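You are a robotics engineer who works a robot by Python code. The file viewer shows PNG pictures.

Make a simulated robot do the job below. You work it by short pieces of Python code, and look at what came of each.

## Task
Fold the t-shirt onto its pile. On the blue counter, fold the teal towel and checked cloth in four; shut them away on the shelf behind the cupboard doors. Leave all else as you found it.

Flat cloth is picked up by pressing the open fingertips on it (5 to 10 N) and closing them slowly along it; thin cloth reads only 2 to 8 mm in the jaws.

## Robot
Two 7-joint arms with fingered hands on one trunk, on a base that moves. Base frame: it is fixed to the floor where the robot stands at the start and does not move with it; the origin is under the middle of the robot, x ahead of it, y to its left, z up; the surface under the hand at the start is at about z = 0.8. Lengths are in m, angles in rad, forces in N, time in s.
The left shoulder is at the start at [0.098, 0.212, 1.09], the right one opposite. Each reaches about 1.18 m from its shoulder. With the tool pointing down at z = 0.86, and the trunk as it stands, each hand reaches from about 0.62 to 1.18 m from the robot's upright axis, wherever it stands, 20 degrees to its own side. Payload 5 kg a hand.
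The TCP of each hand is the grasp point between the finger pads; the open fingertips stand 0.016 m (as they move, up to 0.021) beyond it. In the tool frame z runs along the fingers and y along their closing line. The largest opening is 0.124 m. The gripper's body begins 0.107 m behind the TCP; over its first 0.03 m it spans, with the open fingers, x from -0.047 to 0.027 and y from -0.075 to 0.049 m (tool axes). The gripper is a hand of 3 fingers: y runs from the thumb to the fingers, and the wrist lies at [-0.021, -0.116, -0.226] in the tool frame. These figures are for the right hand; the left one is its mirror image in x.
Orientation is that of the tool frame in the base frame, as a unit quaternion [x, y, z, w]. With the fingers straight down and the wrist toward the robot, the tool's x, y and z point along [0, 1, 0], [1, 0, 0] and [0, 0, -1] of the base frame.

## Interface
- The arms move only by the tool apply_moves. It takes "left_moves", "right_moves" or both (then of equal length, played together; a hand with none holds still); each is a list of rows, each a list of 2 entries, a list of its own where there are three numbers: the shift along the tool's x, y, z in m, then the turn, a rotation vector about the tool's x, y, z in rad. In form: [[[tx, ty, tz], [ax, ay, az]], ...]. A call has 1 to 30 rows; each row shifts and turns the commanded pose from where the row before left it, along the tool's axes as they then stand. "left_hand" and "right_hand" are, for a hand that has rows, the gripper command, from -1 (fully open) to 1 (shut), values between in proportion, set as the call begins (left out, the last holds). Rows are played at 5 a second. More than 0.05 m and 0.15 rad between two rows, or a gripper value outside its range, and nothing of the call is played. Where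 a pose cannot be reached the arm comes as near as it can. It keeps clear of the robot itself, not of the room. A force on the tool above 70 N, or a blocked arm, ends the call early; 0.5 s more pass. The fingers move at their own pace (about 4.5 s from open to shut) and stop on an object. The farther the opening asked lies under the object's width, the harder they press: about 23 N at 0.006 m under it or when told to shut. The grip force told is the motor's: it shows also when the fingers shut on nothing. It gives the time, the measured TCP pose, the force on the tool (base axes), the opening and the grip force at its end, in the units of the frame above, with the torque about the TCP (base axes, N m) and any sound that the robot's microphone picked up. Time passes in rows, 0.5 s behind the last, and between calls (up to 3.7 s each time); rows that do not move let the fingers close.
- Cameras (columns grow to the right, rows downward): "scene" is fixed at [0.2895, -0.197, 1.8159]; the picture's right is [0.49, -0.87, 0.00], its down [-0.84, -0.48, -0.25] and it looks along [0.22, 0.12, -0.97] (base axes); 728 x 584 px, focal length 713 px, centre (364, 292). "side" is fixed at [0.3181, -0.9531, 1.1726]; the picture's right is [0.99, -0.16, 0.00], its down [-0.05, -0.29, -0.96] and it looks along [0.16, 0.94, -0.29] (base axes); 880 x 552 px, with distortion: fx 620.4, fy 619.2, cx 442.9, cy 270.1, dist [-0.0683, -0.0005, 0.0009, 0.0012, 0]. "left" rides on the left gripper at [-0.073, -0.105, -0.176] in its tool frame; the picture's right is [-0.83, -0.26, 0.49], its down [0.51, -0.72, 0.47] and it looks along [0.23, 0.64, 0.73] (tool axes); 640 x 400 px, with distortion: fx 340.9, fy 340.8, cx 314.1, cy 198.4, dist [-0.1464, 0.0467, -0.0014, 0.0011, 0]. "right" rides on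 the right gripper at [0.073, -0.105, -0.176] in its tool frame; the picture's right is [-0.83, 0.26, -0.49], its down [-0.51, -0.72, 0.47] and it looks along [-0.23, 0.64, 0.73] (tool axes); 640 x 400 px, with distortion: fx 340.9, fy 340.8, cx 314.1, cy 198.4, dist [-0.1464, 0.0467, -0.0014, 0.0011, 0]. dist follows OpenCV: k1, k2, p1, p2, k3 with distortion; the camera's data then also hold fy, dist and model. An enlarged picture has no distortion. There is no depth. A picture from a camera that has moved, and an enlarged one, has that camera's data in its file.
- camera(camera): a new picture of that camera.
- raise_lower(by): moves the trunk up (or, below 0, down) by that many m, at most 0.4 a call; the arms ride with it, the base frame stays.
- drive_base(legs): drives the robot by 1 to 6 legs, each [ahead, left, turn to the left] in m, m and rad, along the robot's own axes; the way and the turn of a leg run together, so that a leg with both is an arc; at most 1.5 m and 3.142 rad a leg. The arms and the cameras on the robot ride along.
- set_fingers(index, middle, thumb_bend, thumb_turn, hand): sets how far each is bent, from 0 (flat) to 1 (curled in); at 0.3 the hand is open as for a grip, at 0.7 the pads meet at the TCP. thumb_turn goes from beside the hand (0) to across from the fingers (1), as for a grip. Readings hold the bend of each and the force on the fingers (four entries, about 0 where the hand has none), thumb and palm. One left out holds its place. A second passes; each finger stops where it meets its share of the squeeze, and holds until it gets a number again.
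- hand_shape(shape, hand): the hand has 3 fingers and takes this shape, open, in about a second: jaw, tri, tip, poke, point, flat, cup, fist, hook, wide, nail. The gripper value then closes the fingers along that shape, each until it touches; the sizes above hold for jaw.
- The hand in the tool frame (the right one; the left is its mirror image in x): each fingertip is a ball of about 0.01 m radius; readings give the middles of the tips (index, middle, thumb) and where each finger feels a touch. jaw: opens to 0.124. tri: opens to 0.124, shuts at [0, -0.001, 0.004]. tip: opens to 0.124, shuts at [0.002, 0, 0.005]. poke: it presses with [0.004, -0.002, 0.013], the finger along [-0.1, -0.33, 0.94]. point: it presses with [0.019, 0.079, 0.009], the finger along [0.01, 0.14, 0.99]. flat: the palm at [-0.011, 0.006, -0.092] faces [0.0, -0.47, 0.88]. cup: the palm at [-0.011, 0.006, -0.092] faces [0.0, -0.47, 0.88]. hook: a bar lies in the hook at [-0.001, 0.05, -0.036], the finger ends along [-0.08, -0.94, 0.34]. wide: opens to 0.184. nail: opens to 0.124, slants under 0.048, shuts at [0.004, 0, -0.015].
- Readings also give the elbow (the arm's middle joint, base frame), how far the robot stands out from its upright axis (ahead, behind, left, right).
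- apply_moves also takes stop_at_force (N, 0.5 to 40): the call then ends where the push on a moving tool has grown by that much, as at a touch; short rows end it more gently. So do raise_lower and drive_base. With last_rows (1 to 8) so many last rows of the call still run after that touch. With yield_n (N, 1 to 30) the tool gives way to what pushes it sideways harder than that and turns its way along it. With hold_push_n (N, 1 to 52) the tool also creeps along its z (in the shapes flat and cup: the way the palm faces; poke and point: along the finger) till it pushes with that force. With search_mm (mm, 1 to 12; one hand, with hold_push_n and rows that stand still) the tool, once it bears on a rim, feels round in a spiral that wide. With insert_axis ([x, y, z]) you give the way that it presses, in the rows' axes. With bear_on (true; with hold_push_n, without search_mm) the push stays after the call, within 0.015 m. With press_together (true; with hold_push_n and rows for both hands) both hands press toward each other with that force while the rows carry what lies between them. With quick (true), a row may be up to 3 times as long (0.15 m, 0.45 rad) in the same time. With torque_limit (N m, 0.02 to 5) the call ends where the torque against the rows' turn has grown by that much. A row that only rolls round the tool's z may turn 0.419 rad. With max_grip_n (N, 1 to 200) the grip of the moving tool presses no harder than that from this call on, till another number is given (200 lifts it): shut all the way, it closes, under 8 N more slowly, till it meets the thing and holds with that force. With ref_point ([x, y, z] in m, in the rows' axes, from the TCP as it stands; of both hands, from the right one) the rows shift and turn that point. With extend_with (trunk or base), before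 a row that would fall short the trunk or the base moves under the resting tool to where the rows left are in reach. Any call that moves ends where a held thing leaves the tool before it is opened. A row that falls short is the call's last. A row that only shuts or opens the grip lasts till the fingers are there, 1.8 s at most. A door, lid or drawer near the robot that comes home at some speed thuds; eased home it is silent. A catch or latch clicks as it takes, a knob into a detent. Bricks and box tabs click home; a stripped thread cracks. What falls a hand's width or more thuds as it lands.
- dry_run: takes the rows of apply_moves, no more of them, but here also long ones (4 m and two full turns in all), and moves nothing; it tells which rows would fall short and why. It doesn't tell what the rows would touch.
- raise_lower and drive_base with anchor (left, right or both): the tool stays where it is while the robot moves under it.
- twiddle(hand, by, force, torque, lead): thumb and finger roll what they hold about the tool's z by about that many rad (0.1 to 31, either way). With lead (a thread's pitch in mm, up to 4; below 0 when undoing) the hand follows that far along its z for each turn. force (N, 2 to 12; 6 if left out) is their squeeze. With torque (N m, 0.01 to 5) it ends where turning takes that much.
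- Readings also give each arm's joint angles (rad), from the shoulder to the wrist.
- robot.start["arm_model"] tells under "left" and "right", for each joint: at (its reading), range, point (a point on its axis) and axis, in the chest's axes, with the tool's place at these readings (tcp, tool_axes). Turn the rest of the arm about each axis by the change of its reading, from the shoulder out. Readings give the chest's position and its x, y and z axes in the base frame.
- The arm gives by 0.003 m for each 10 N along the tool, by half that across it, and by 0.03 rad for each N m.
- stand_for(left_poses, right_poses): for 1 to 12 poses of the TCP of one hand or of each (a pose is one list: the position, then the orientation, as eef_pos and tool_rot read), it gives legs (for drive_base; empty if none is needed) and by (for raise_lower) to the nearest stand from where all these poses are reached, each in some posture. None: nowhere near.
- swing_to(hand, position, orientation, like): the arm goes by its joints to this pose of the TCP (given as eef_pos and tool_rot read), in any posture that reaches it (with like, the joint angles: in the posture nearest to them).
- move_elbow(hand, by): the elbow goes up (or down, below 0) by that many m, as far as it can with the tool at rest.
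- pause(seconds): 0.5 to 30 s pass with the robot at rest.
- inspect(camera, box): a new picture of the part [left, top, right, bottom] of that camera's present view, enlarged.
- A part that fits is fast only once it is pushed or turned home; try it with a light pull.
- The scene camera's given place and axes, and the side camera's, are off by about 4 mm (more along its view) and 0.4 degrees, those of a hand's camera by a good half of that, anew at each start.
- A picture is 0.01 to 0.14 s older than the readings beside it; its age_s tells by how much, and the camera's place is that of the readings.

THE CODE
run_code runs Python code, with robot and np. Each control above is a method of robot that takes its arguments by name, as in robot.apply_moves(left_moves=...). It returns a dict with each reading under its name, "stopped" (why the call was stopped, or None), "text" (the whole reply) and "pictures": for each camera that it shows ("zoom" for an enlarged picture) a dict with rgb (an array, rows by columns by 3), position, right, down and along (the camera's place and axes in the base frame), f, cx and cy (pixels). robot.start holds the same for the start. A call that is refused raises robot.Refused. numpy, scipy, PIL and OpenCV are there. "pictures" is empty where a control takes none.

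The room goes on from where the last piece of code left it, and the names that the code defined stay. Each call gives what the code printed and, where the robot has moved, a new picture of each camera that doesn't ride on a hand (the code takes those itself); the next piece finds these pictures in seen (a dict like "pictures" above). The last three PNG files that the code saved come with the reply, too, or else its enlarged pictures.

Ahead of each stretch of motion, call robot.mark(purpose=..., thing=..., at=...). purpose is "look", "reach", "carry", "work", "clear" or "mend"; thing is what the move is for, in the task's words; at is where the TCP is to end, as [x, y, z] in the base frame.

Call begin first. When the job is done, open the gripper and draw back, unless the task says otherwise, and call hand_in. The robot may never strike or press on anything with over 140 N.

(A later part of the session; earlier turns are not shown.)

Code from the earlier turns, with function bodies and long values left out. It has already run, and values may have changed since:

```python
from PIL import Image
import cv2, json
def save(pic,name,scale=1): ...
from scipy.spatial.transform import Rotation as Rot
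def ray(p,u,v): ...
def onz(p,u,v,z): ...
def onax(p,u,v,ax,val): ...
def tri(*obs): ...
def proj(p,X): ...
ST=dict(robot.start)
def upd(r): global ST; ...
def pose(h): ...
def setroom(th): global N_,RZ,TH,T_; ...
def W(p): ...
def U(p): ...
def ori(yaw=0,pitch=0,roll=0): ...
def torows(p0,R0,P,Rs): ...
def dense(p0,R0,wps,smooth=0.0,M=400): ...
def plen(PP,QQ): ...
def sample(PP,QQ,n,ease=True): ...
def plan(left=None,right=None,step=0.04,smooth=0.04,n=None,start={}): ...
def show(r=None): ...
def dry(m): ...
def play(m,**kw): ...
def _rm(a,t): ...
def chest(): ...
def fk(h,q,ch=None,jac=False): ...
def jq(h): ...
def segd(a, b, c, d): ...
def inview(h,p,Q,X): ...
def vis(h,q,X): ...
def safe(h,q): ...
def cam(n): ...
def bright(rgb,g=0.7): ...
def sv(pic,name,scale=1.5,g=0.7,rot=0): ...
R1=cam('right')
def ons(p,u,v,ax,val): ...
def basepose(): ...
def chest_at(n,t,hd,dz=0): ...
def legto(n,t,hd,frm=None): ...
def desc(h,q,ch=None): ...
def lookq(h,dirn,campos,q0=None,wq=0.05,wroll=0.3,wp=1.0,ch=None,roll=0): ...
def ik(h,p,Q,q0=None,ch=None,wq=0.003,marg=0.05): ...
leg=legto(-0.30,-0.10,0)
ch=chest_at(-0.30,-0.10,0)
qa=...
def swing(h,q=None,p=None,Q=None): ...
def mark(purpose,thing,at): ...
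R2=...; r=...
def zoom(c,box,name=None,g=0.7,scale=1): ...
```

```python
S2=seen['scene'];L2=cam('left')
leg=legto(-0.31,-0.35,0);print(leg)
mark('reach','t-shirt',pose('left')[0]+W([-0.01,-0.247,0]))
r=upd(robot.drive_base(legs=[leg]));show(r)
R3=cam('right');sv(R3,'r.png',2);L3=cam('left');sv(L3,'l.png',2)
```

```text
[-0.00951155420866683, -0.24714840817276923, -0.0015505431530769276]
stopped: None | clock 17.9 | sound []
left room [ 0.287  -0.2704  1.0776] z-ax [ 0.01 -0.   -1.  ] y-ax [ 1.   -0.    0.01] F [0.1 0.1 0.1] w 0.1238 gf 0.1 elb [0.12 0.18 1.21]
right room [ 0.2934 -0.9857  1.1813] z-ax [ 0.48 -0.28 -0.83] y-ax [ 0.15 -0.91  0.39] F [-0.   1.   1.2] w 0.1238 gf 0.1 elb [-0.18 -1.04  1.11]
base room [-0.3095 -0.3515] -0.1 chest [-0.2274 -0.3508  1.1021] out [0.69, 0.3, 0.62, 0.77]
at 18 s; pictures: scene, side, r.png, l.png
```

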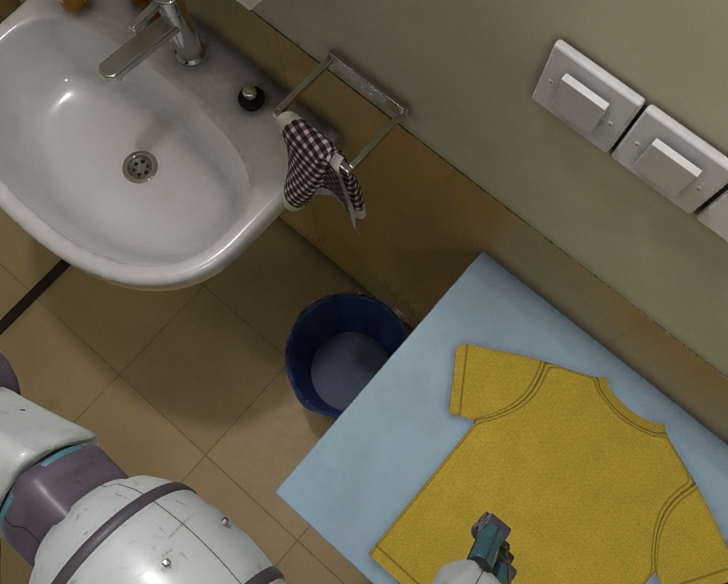

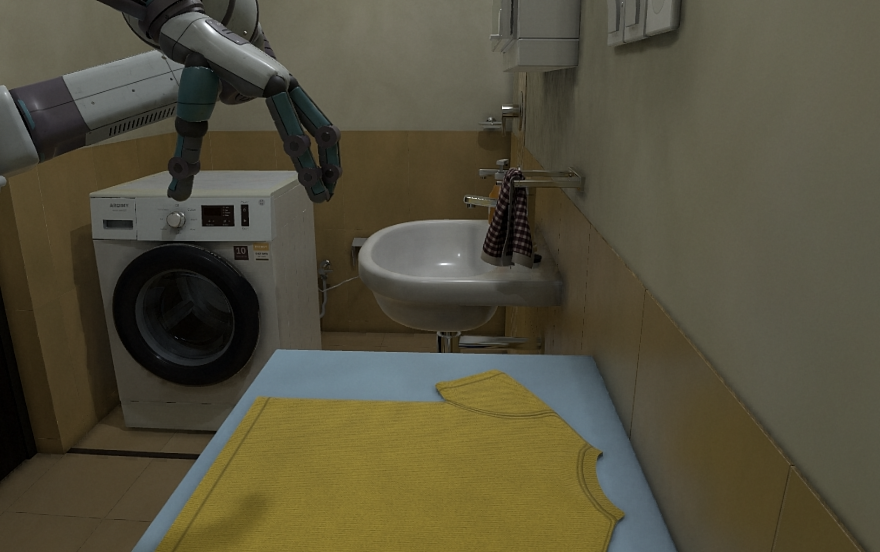

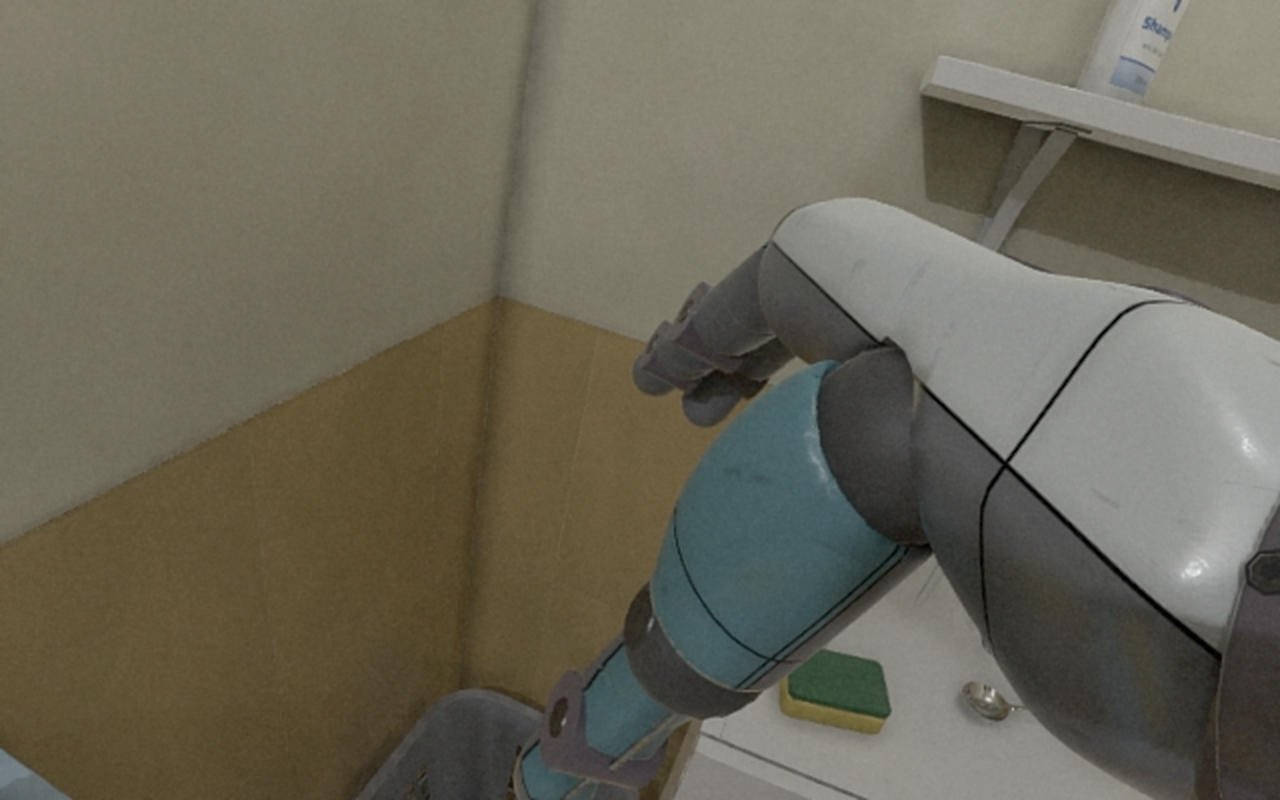

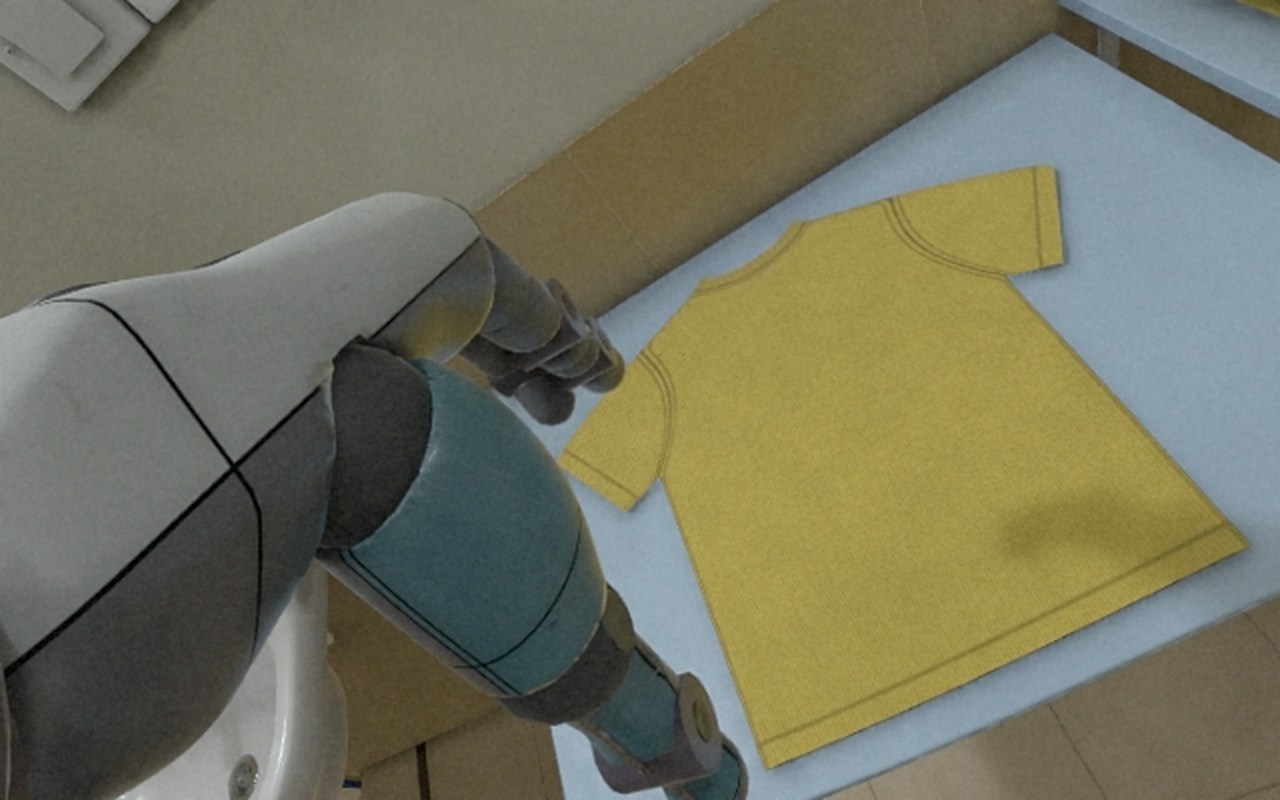

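```python
def ortho(p,z=0.803,nr=(0.2,0.72),tr=(-0.72,0.0),res=0.00075,grid=0.05,g=0.75):
    ns=np.arange(nr[1],nr[0],-res);ts=np.arange(tr[1],tr[0],-res)
    Tt,Nn=np.meshgrid(ts,ns);X=W(np.stack([Nn.ravel(),Tt.ravel(),np.full(Nn.size,z)],1))
    uv,d=proj(p,X);
    c=X-np.array(p['position']);rr=np.hypot(c@np.array(p['right']),c@np.array(p['down']))/np.maximum(d,1e-6)
    uv[(d<=0)|(rr>1.45)]=-10
    im=cv2.remap(bright(p['rgb'],g),uv[:,0].reshape(Nn.shape).astype(np.float32),uv[:,1].reshape(Nn.shape).astype(np.float32),cv2.INTER_CUBIC)
    if grid:
        ov=im.copy()
        for n in np.arange(np.ceil(nr[0]/grid)*grid,nr[1],grid):
            y=int(round((nr[1]-n)/res));cv2.line(ov,(0,y),(im.shape[1],y),(255,255,255),1);cv2.putText(im,'%.2f'%n,(2,y-2),0,0.4,(255,0,0),1);cv2.putText(ov,'%.2f'%n,(2,y-2),0,0.4,(255,0,0),1)
        for t in np.arange(np.ceil(tr[0]/grid)*grid,tr[1],grid):
            x=int(round((tr[1]-t)/res));cv2.line(ov,(x,0),(x,im.shape[0]),(255,255,255),1);cv2.putText(im,'%.2f'%t,(x+2,12),0,0.4,(255,0,0),1);cv2.putText(ov,'%.2f'%t,(x+2,12),0,0.4,(255,0,0),1)
        im=cv2.addWeighted(ov,0.3,im,0.7,0)
    return im
def so(p,name,**k): Image.fromarray(ortho(p,**k)).save(name)
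so(seen['scene'],'o1.png');so(L3,'o2.png')
for nm,u,v in[('hemL',769,768),('hemR',1250,545),('armR',1008,276),('cufR1',1063,264),('cufR2',1054,166),('neckR',800,222),('neckL',699,282),('cufL1',628,511),('cufL2',558,461),('cBR',1054,33),('cR',1279,162),('cF',1279,598),('cF2',820,797)]: print(nm,ons(L3,u/2,v/2,2,0.803))
for nm,a,b in[('tile corner',(581,267),(498,297)),('shelf tip',(924,104),(922,92))]:
    x,e=tri((R2,a[0]/2,a[1]/2),(R3,b[0]/2,b[1]/2));print(nm,U(x),e)
print(ons(L3,1057/2,1,0,0.684),ons(L3,1054/2,33/2,0,0.684))
```

```text
hemL [ 0.2539 -0.2041  0.803 ]
hemR [ 0.252  -0.5071  0.803 ]
armR [ 0.4879 -0.5121  0.803 ]
cufR1 [ 0.4722 -0.5473  0.803 ]
cufR2 [ 0.5563 -0.6016  0.803 ]
neckR [ 0.6563 -0.413   0.803 ]
neckL [ 0.6601 -0.3046  0.803 ]
cufL1 [ 0.4747 -0.166   0.803 ]
cufL2 [ 0.5593 -0.1147  0.803 ]
cBR [ 0.6923 -0.704   0.803 ]
cR [ 0.4545 -0.7015  0.803 ]
cF [ 0.2236 -0.4991  0.803 ]
cF2 [ 0.2274 -0.2279  0.803 ]
tile corner [ 0.7036 -1.6227  0.968 ] [0.0046, 0.0046]
shelf tip [ 0.2523 -1.1016  1.3242] [0.0015, 0.0015]
[ 0.684  -0.7027  0.8391] [ 0.684  -0.6981  0.8103]
at 18 s; pictures: o1.png, o2.png
```

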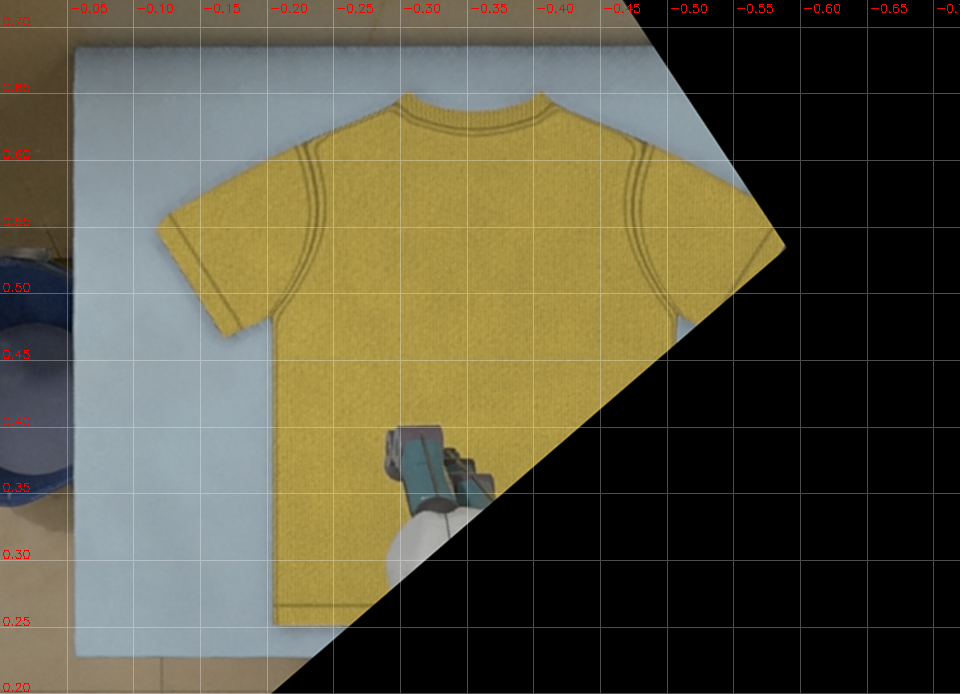

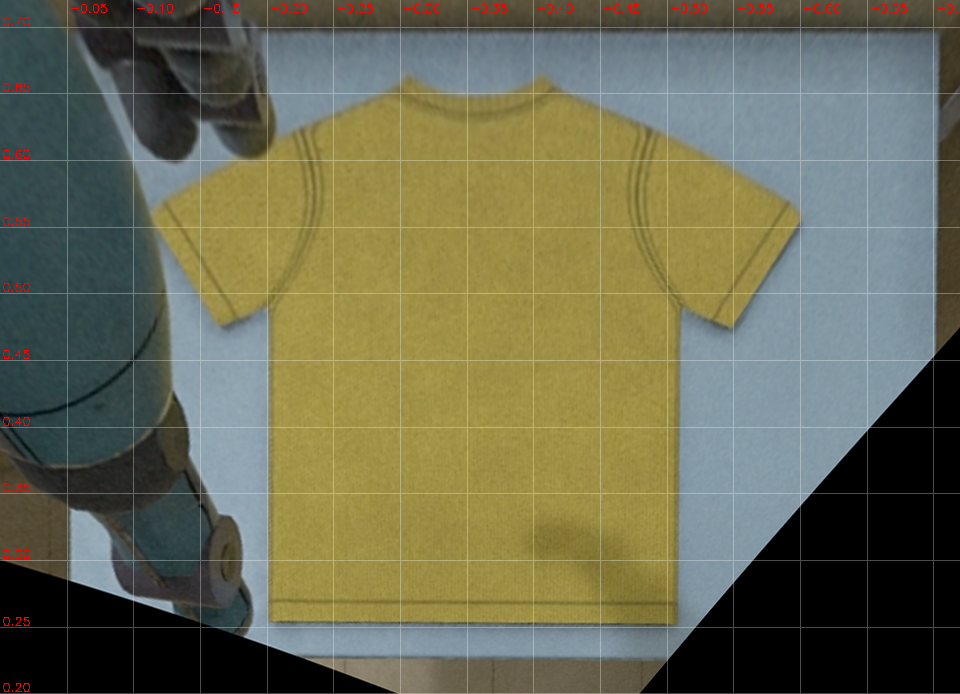

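```python
def gv(w): return float(np.clip(1-2*w/0.124,-1,1))
m=plan(left=[(W([0.50,-0.17,0.93]),ori(30)),(W([0.523,-0.162,0.838]),ori(30))],
       right=[(W([0.30,-0.62,1.04]),ori(-10)),(W([0.29,-0.27,0.90]),ori(8)),(W([0.293,-0.226,0.838]),ori(8))],step=0.042)
print(len(m['left_moves']));d=dry(m)
if 'short' not in d['text']:
    mark('reach','t-shirt',W([0.523,-0.162,0.838]))
    r=play(m,left_hand=gv(0.042),right_hand=gv(0.042));show(r)
    print(ST['left_fingertips'],ST['right_fingertips'],jq('left'),jq('right'))
    sv(cam('left'),'l.png');sv(cam('right'),'r.png')
```

```text
23
every row is in reach
left fingertips at the last pose, as now bent (base frame): [[0.55, -0.248, 0.834], [0.543, -0.224, 0.833], [0.412, -0.286, 0.836]]
right fingertips at the last pose, as now bent (base frame): [[0.313, -0.275, 0.834], [0.313, -0.3, 0.833], [0.17, -0.276, 0.836]]
stopped: None | clock 23.0 | sound []
left room [ 0.5224 -0.1626  0.8383] z-ax [-0.    0.01 -1.  ] y-ax [0.87 0.5  0.  ] F [ 0.2 -0.2  0. ] w 0.0428 gf 0.0 elb [0.16 0.16 1.09]
right room [ 0.2926 -0.2261  0.8384] z-ax [-0. -0. -1.] y-ax [ 0.99  0.13 -0.  ] F [-0.   0.1  0.1] w 0.0417 gf 0.1 elb [ 0.25 -0.7   1.05]
base room [-0.3095 -0.3519] -0.2 chest [-0.2271 -0.3521  1.1017] out [0.9, 0.3, 0.6, 0.42]
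[[-0.0088, 0.0304, 0.0044], [0.0149, 0.0309, 0.0052], [-0.0004, -0.0324, 0.0033]] [[0.0079, 0.0306, 0.0045], [-0.0169, 0.03, 0.0049], [-0.0003, -0.0322, 0.0032]] [ 2.218  0.756 -1.651  1.808  0.92  -1.522  1.611] [ 2.121  0.365 -1.56   2.168  0.859 -1.649  1.632]
at 23 s; pictures: scene, side, l.png, r.png
```

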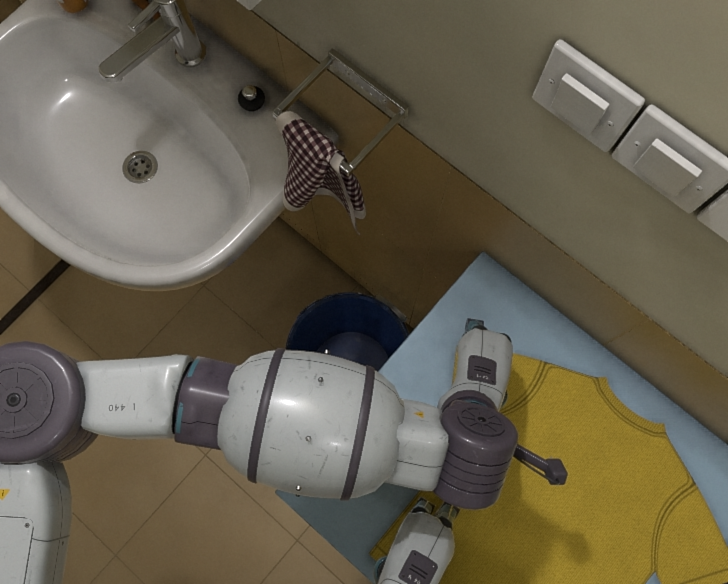

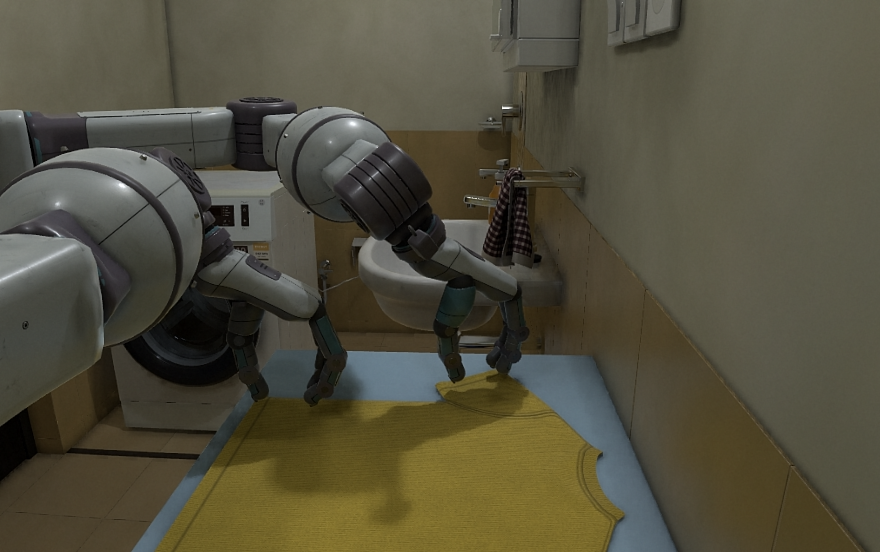

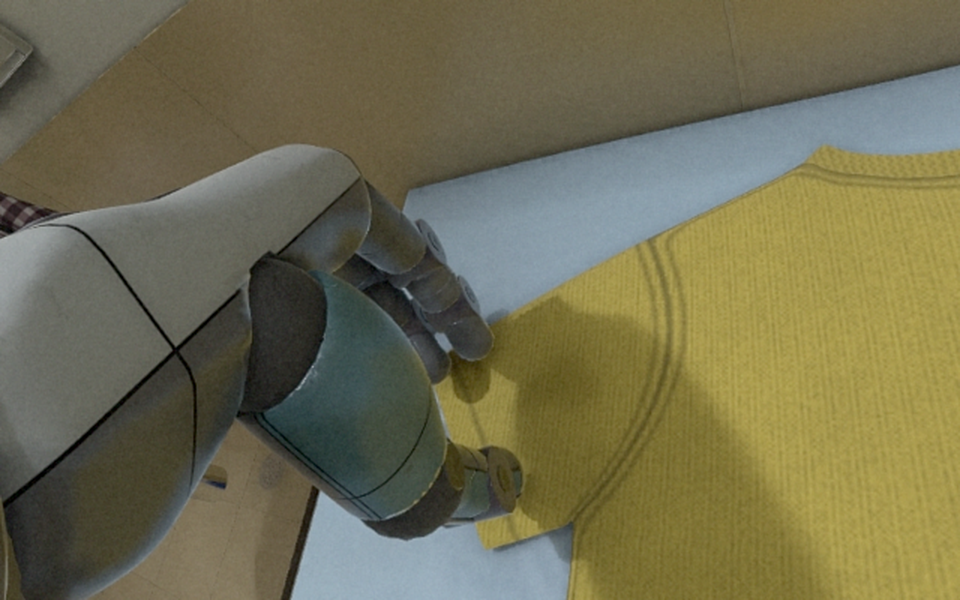

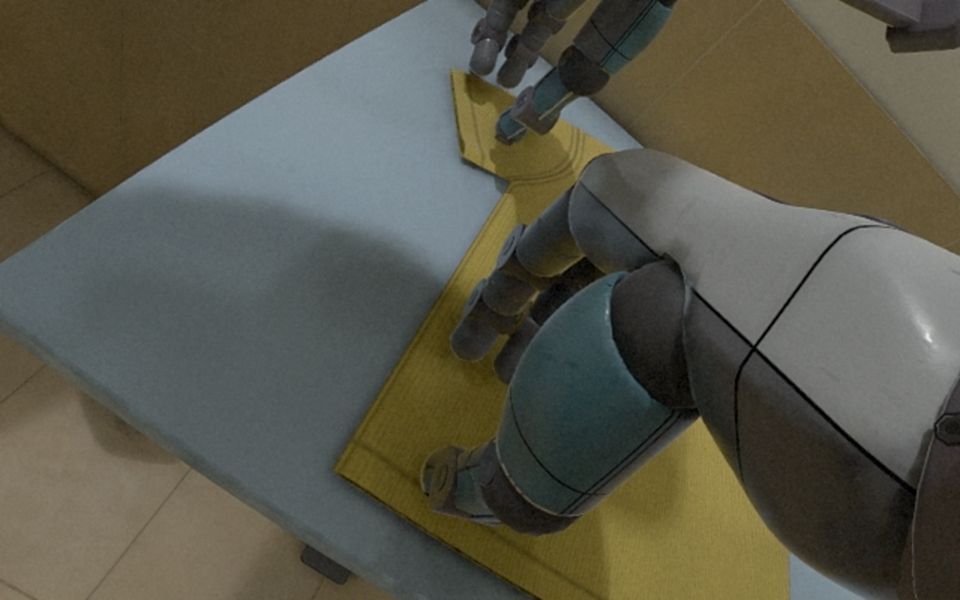

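```python
def tips(h):
    p,Q=pose(h);return p+Q.apply(np.array(ST[h+'_fingertips']))
def overlay(pic,pts,name,scale=1.5,g=0.7,col=(255,0,0)):
    im=cv2.resize(bright(pic['rgb'],g),None,fx=scale,fy=scale,interpolation=cv2.INTER_CUBIC)
    uv,d=proj(pic,pts)
    for (u,v),dd in zip(uv,d):
        if dd>0 and abs(u)<5000 and abs(v)<5000: cv2.circle(im,(int((u+.5)*scale),int((v+.5)*scale)),4,col,1)
    Image.fromarray(im).save(name)
def land(z=0.803):
    T=np.r_[tips('left'),tips('right')];G=T.copy();G[:,2]=z;return T,G
T,G=land();print(np.array([U(x) for x in T]))
overlay(cam('left'),np.r_[T,G],'l.png');overlay(cam('right'),np.r_[T,G],'r.png')
Z=zoom('side',[230,310,560,450]);overlay(Z,np.r_[T,G],'z.png',1.3)
```

```text
[[ 0.5531 -0.155   0.8339]
 [ 0.5417 -0.1342  0.8332]
 [ 0.4945 -0.1791  0.835 ]
 [ 0.3219 -0.2142  0.8338]
 [ 0.3246 -0.2388  0.8334]
 [ 0.2607 -0.2307  0.8353]]
at 23 s; pictures: l.png, r.png, z.png
```

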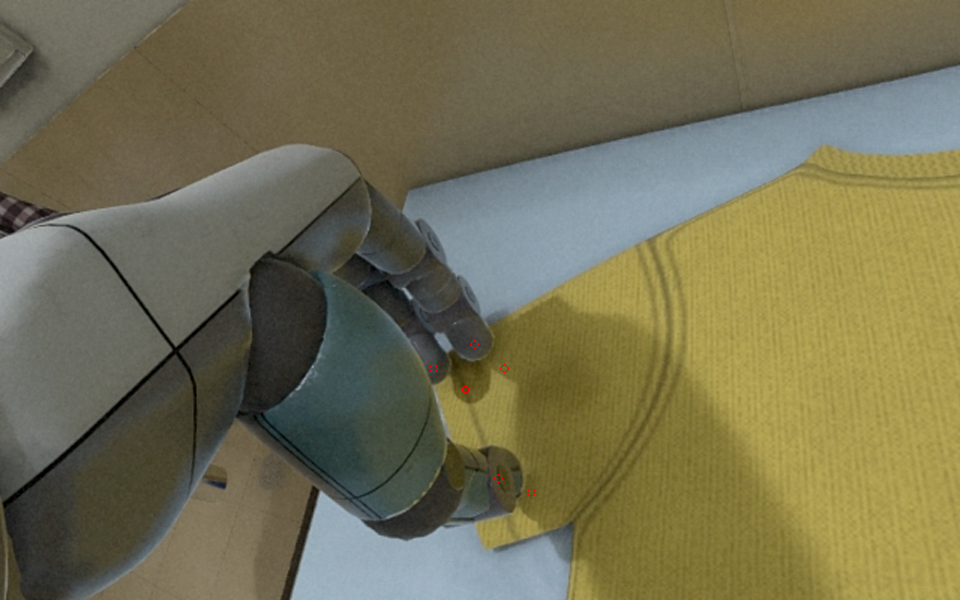

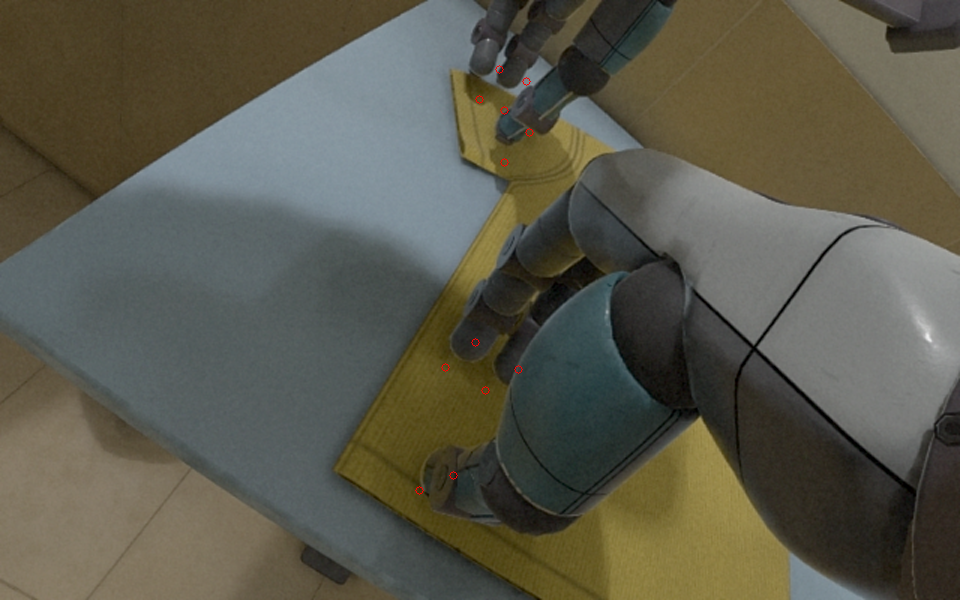

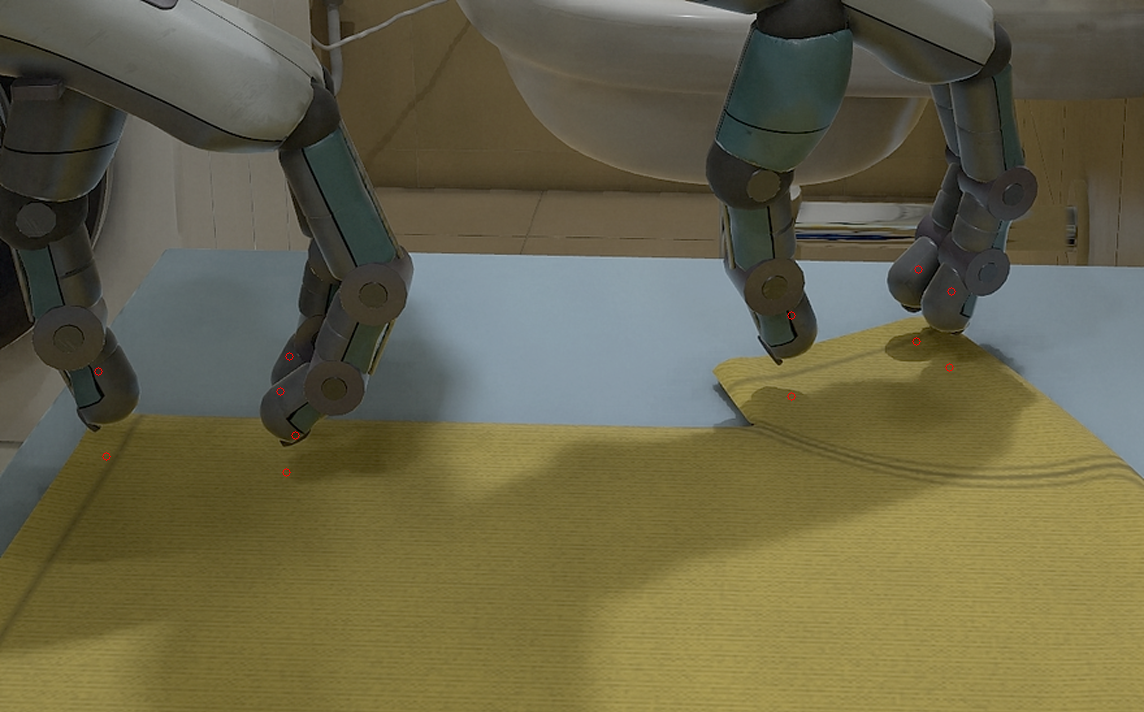

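```python
Z0=[[0,0,0],[0,0,0]]
def still(n,hands=('left','right')): return {h+'_moves':[Z0]*n for h in hands}
mark('work','t-shirt',W([0.523,-0.162,0.818]))
dn=[[[0,0,0.006],[0,0,0]],[[0,0,0.004],[0,0,0]]]+[Z0]*5
r=upd(robot.apply_moves(left_moves=dn,right_moves=dn,hold_push_n=7));show(r);print(r['text'])
```

```text
stopped: None | clock 24.9 | sound []
left room [ 0.5226 -0.1634  0.8227] z-ax [ 0.  0. -1.] y-ax [0.87 0.5  0.01] F [ 0.9 -0.   7.6] w 0.0396 gf 0.0 elb [0.16 0.16 1.08]
right room [ 0.2918 -0.2265  0.8221] z-ax [-0.  0. -1.] y-ax [ 0.99  0.13 -0.  ] F [0.8 0.2 6.7] w 0.04 gf 0.0 elb [ 0.25 -0.7   1.04]
base room [-0.3095 -0.3519] -0.2 chest [-0.2284 -0.3526  1.1019] out [0.9, 0.3, 0.59, 0.42]
clock: 24.9
left_eef_pos: [0.4798, -0.2637, 0.8227]
left_tool_rot: [0.585, 0.811, 0.003, 0.001]
left_ft_force: [0.9, -0.2, 7.6]
left_mean force: [0.67, 0.5, 6.25]
left_ft_torque: [0.01, -0.07, 0.0]
left_grip_width: 0.0396
left_finger_force: 0.0
left_shape: jaw
left_bend: [0.56, 0.57, 0.58, 1.0]
left_finger forces: [0.0, 0.0, 0.1, 0.0, 0.1, 0.1]
left_fingertips: [[-0.008, 0.0299, 0.005], [0.0149, 0.0309, 0.0052], [0.001, -0.0314, 0.004]]
left_joint angles: [2.192, 0.756, -1.655, 1.805, 0.892, -1.506, 1.623]
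left_elbow: [0.1911, 0.126, 1.085]
right_eef_pos: [0.2411, -0.2798, 0.8221]
right_tool_rot: [0.73, 0.684, 0.001, -0.002]
right_ft_force: [0.8, 0.0, 6.7]
right_mean force: [0.79, -0.14, 5.88]
right_ft_torque: [-0.03, 0.04, -0.03]
right_grip_width: 0.04
right_finger_force: 0.0
right_shape: jaw
right_bend: [0.57, 0.57, 0.58, 1.0]
right_finger forces: [0.0, 0.0, 0.0, 0.1, 0.0, 0.0]
right_fingertips: [[0.0091, 0.0303, 0.0059], [-0.0169, 0.03, 0.0049], [0.0, -0.031, 0.0042]]
right_joint angles: [2.094, 0.367, -1.576, 2.164, 0.826, -1.637, 1.635]
right_elbow: [0.1022, -0.7371, 1.0421]
left joints allow a turn about the tool's z of: [4.189, -1.745]
right joints allow a turn about the tool's z of: [0.873, -2.269]
trunk travel left (down, up): [-0.279, 0.284]
robot x, y, heading: [-0.3731, -0.2836, -0.203]
stands out: [0.9, 0.3, 0.59, 0.42]
chest position: [-0.2938, -0.3003, 1.1019]
chest axes: [[0.7938, -0.1607, -0.5865], [0.1985, 0.9801, 0.0002], [0.5748, -0.1166, 0.8099]]
at 25 s; pictures: scene, side
```

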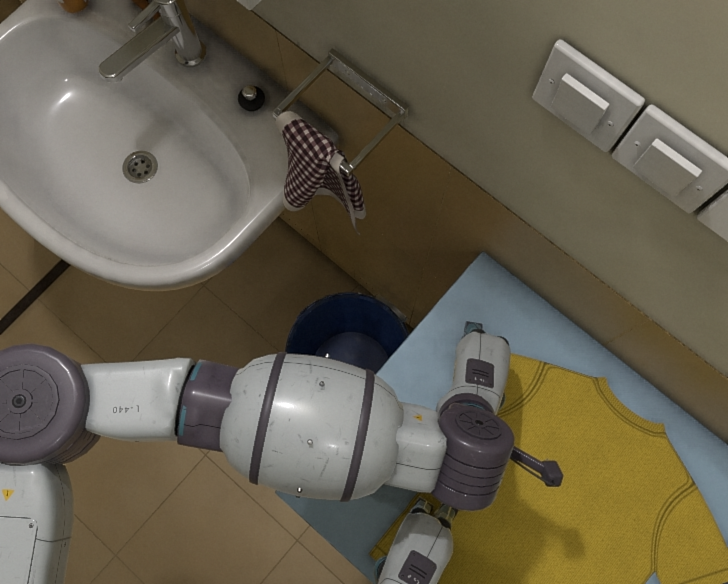

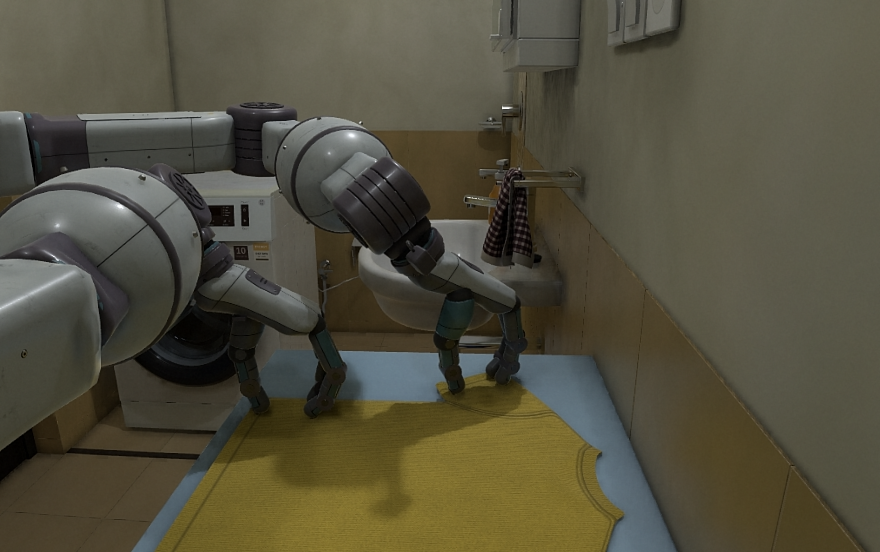

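```python
r=upd(robot.apply_moves(**still(10),hold_push_n=7,left_hand=1,right_hand=1));show(r)
def fing(h): print(h,'tips',ST[h+'_fingertips'],'ff',ST[h+'_finger forces'],'bend',ST[h+'_bend'])
fing('left');fing('right')
sv(cam('left'),'l.png');sv(cam('right'),'r.png');Z=zoom('side',[230,310,560,450],'z.png',scale=1.3)
```

```text
stopped: None | clock 29.0 | sound []
left room [ 0.5218 -0.1636  0.8218] z-ax [ 0.    0.01 -1.  ] y-ax [0.87 0.5  0.  ] F [-1.4 -1.1  6.9] w 0.0 gf 22.8 elb [0.16 0.16 1.08]
right room [ 0.2922 -0.2266  0.8221] z-ax [ 0.  0. -1.] y-ax [0.99 0.13 0.  ] F [1.7 0.  7.9] w 0.0 gf 22.7 elb [ 0.25 -0.7   1.04]
base room [-0.3095 -0.3519] -0.1 chest [-0.2285 -0.3527  1.1019] out [0.89, 0.3, 0.59, 0.42]
left tips [[-0.0045, 0.003, 0.0041], [0.016, 0.0052, 0.0044], [0.0055, -0.012, 0.0032]] ff [0.0, 0.1, 0.0, 0.0, 0.1, 0.0] bend [0.71, 0.71, 0.69, 1.0]
right tips [[0.0078, 0.0106, 0.0054], [-0.0162, 0.006, 0.0049], [-0.0006, -0.007, 0.0038]] ff [0.1, 0.0, 0.0, 0.0, 0.0, 0.0] bend [0.69, 0.71, 0.7, 1.0]
at 29 s; pictures: scene, side, l.png, r.png, z.png
```

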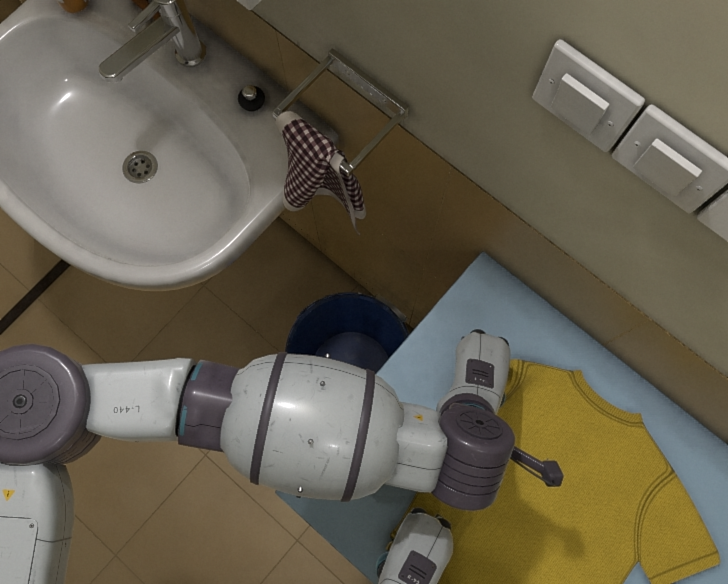

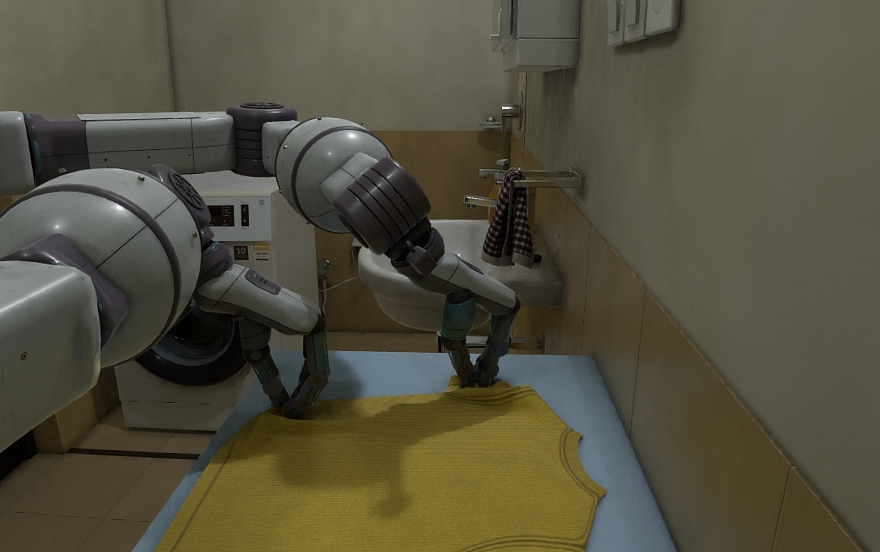

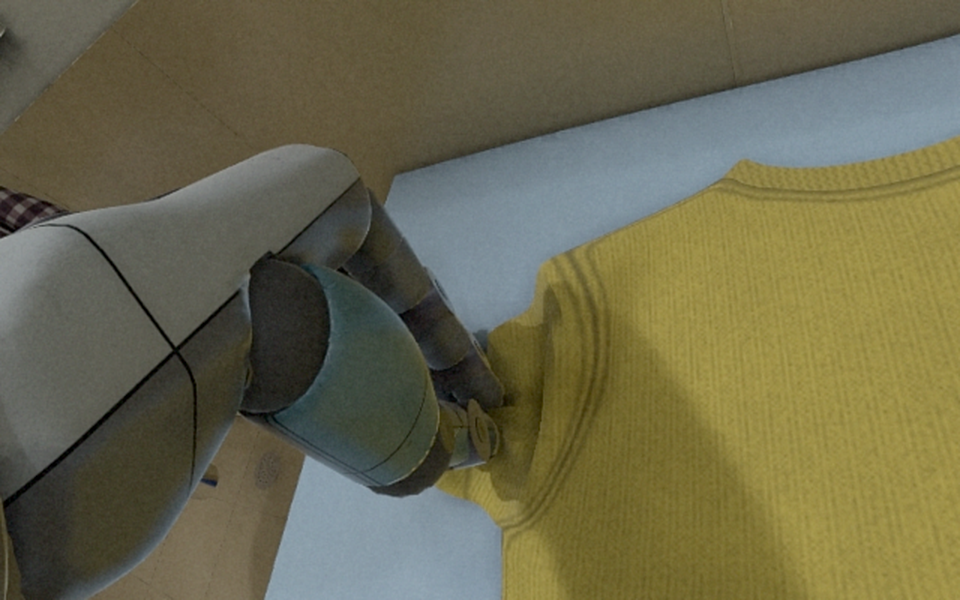

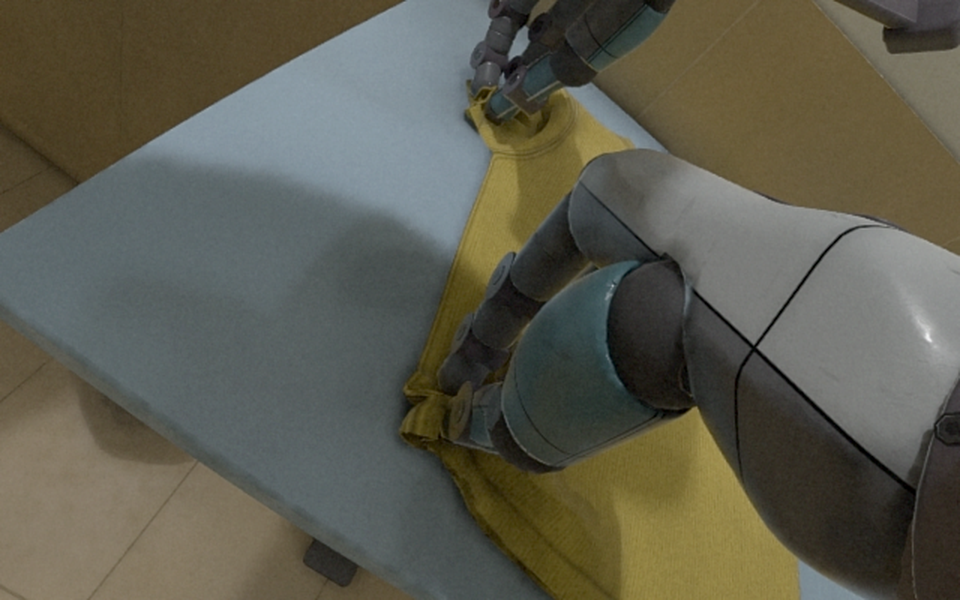

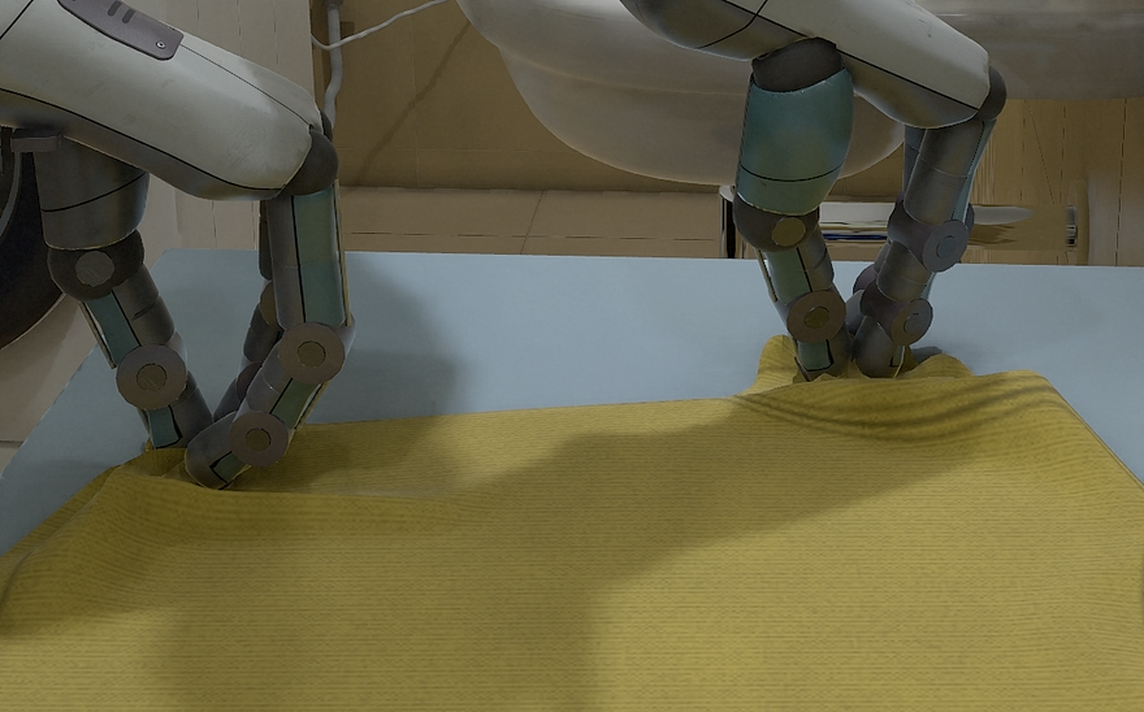

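```python
so(seen['scene'],'o1.png');so(seen['side'],'o2.png',z=0.806)
Z=zoom('right',[220,200,400,400],'z.png',scale=1.5)
```

```text
at 29 s; pictures: o1.png, o2.png, z.png
```

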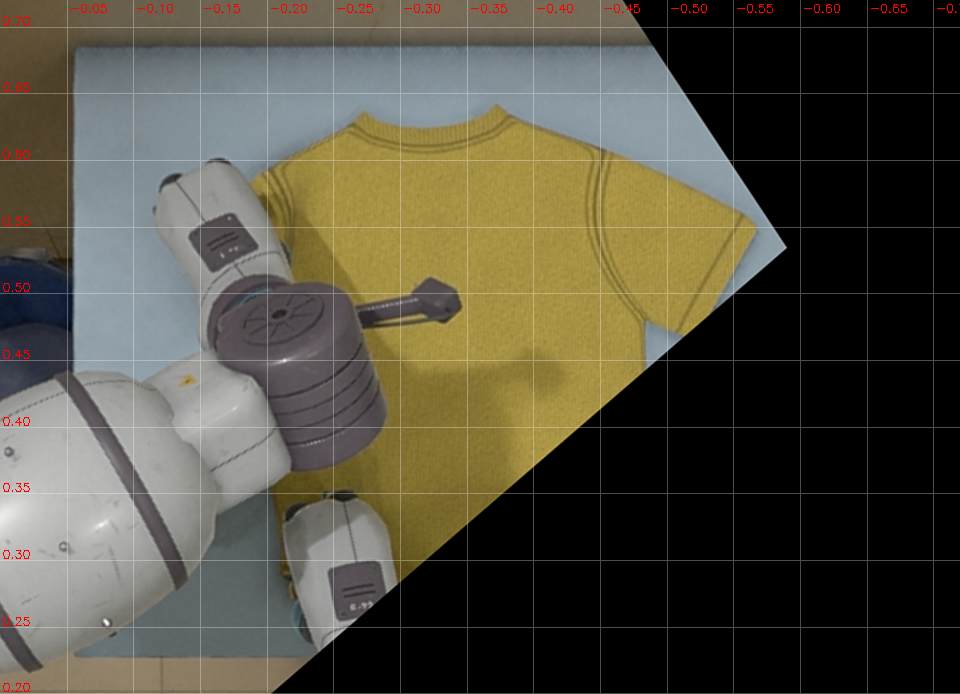

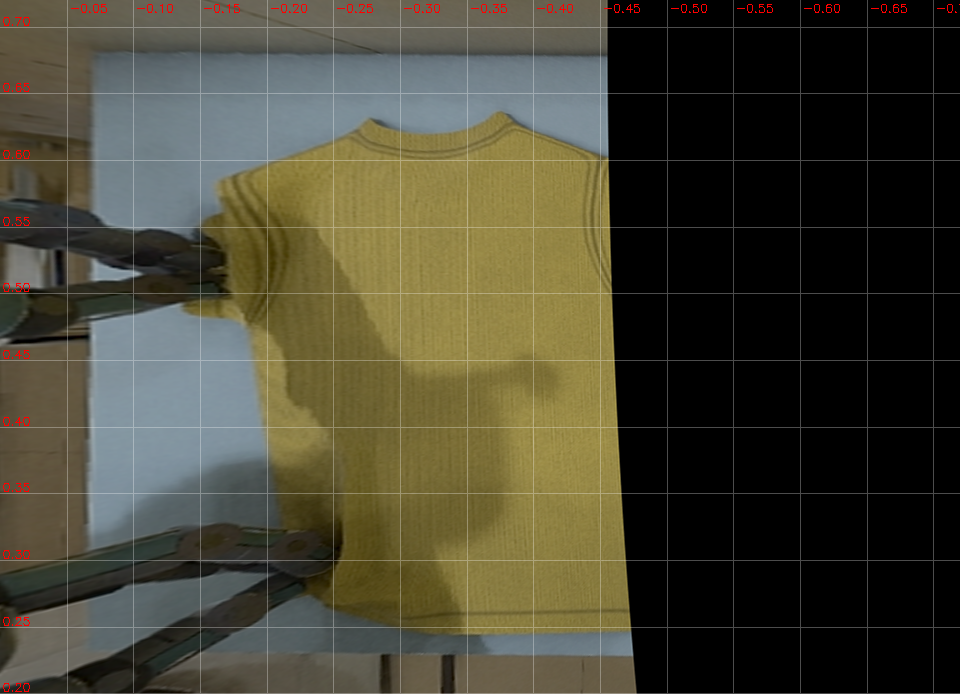

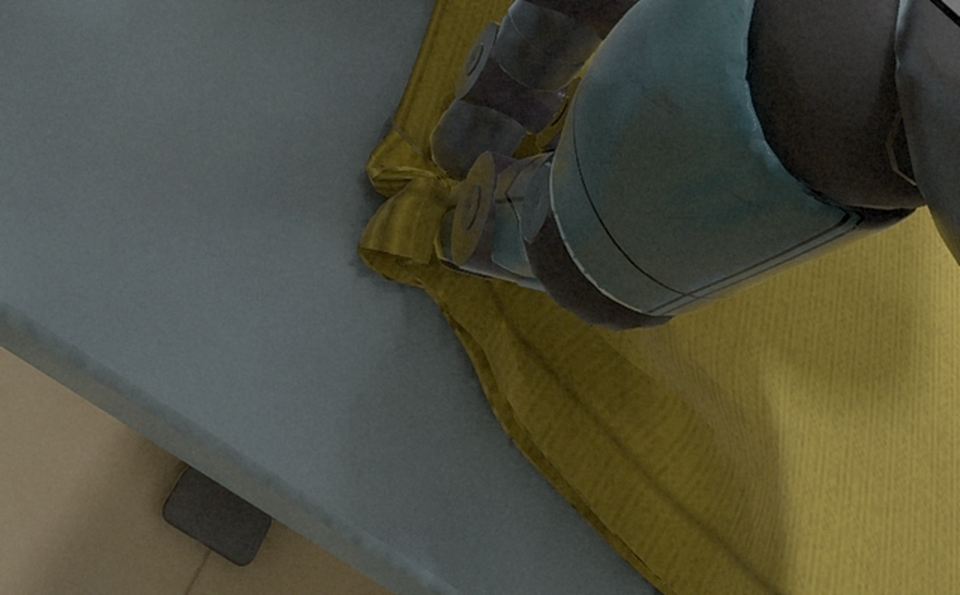

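```python
m=plan(left=[(W([0.521,-0.178,0.865]),ori(22)),(W([0.519,-0.215,0.893]),ori(10)),(W([0.518,-0.25,0.895]),ori(0))],
       right=[(W([0.292,-0.232,0.845]),ori(7)),(W([0.291,-0.246,0.858]),ori(5)),(W([0.291,-0.262,0.86]),ori(3))],n=10,smooth=0.02)
mark('work','t-shirt',W([0.518,-0.25,0.895]))
r=play(m);show(r)
sv(cam('left'),'l.png');sv(cam('right'),'r.png');Z=zoom('side',[200,280,640,550],'z.png',scale=1.3)
```

```text
stopped: None | clock 31.6 | sound []
left room [ 0.5191 -0.2488  0.8916] z-ax [-0. -0. -1.] y-ax [ 1.  0. -0.] F [-0.5  0.3 -0.2] w 0.0 gf 23.7 elb [0.17 0.15 1.11]
right room [ 0.2918 -0.262   0.8566] z-ax [-0. -0. -1.] y-ax [ 1.    0.06 -0.  ] F [1.  0.3 0.1] w 0.0 gf 23.1 elb [ 0.24 -0.73  1.06]
base room [-0.3095 -0.3519] -0.1 chest [-0.2272 -0.3522  1.1022] out [0.88, 0.3, 0.58, 0.45]
at 32 s; pictures: scene, side, l.png, r.png, z.png
```

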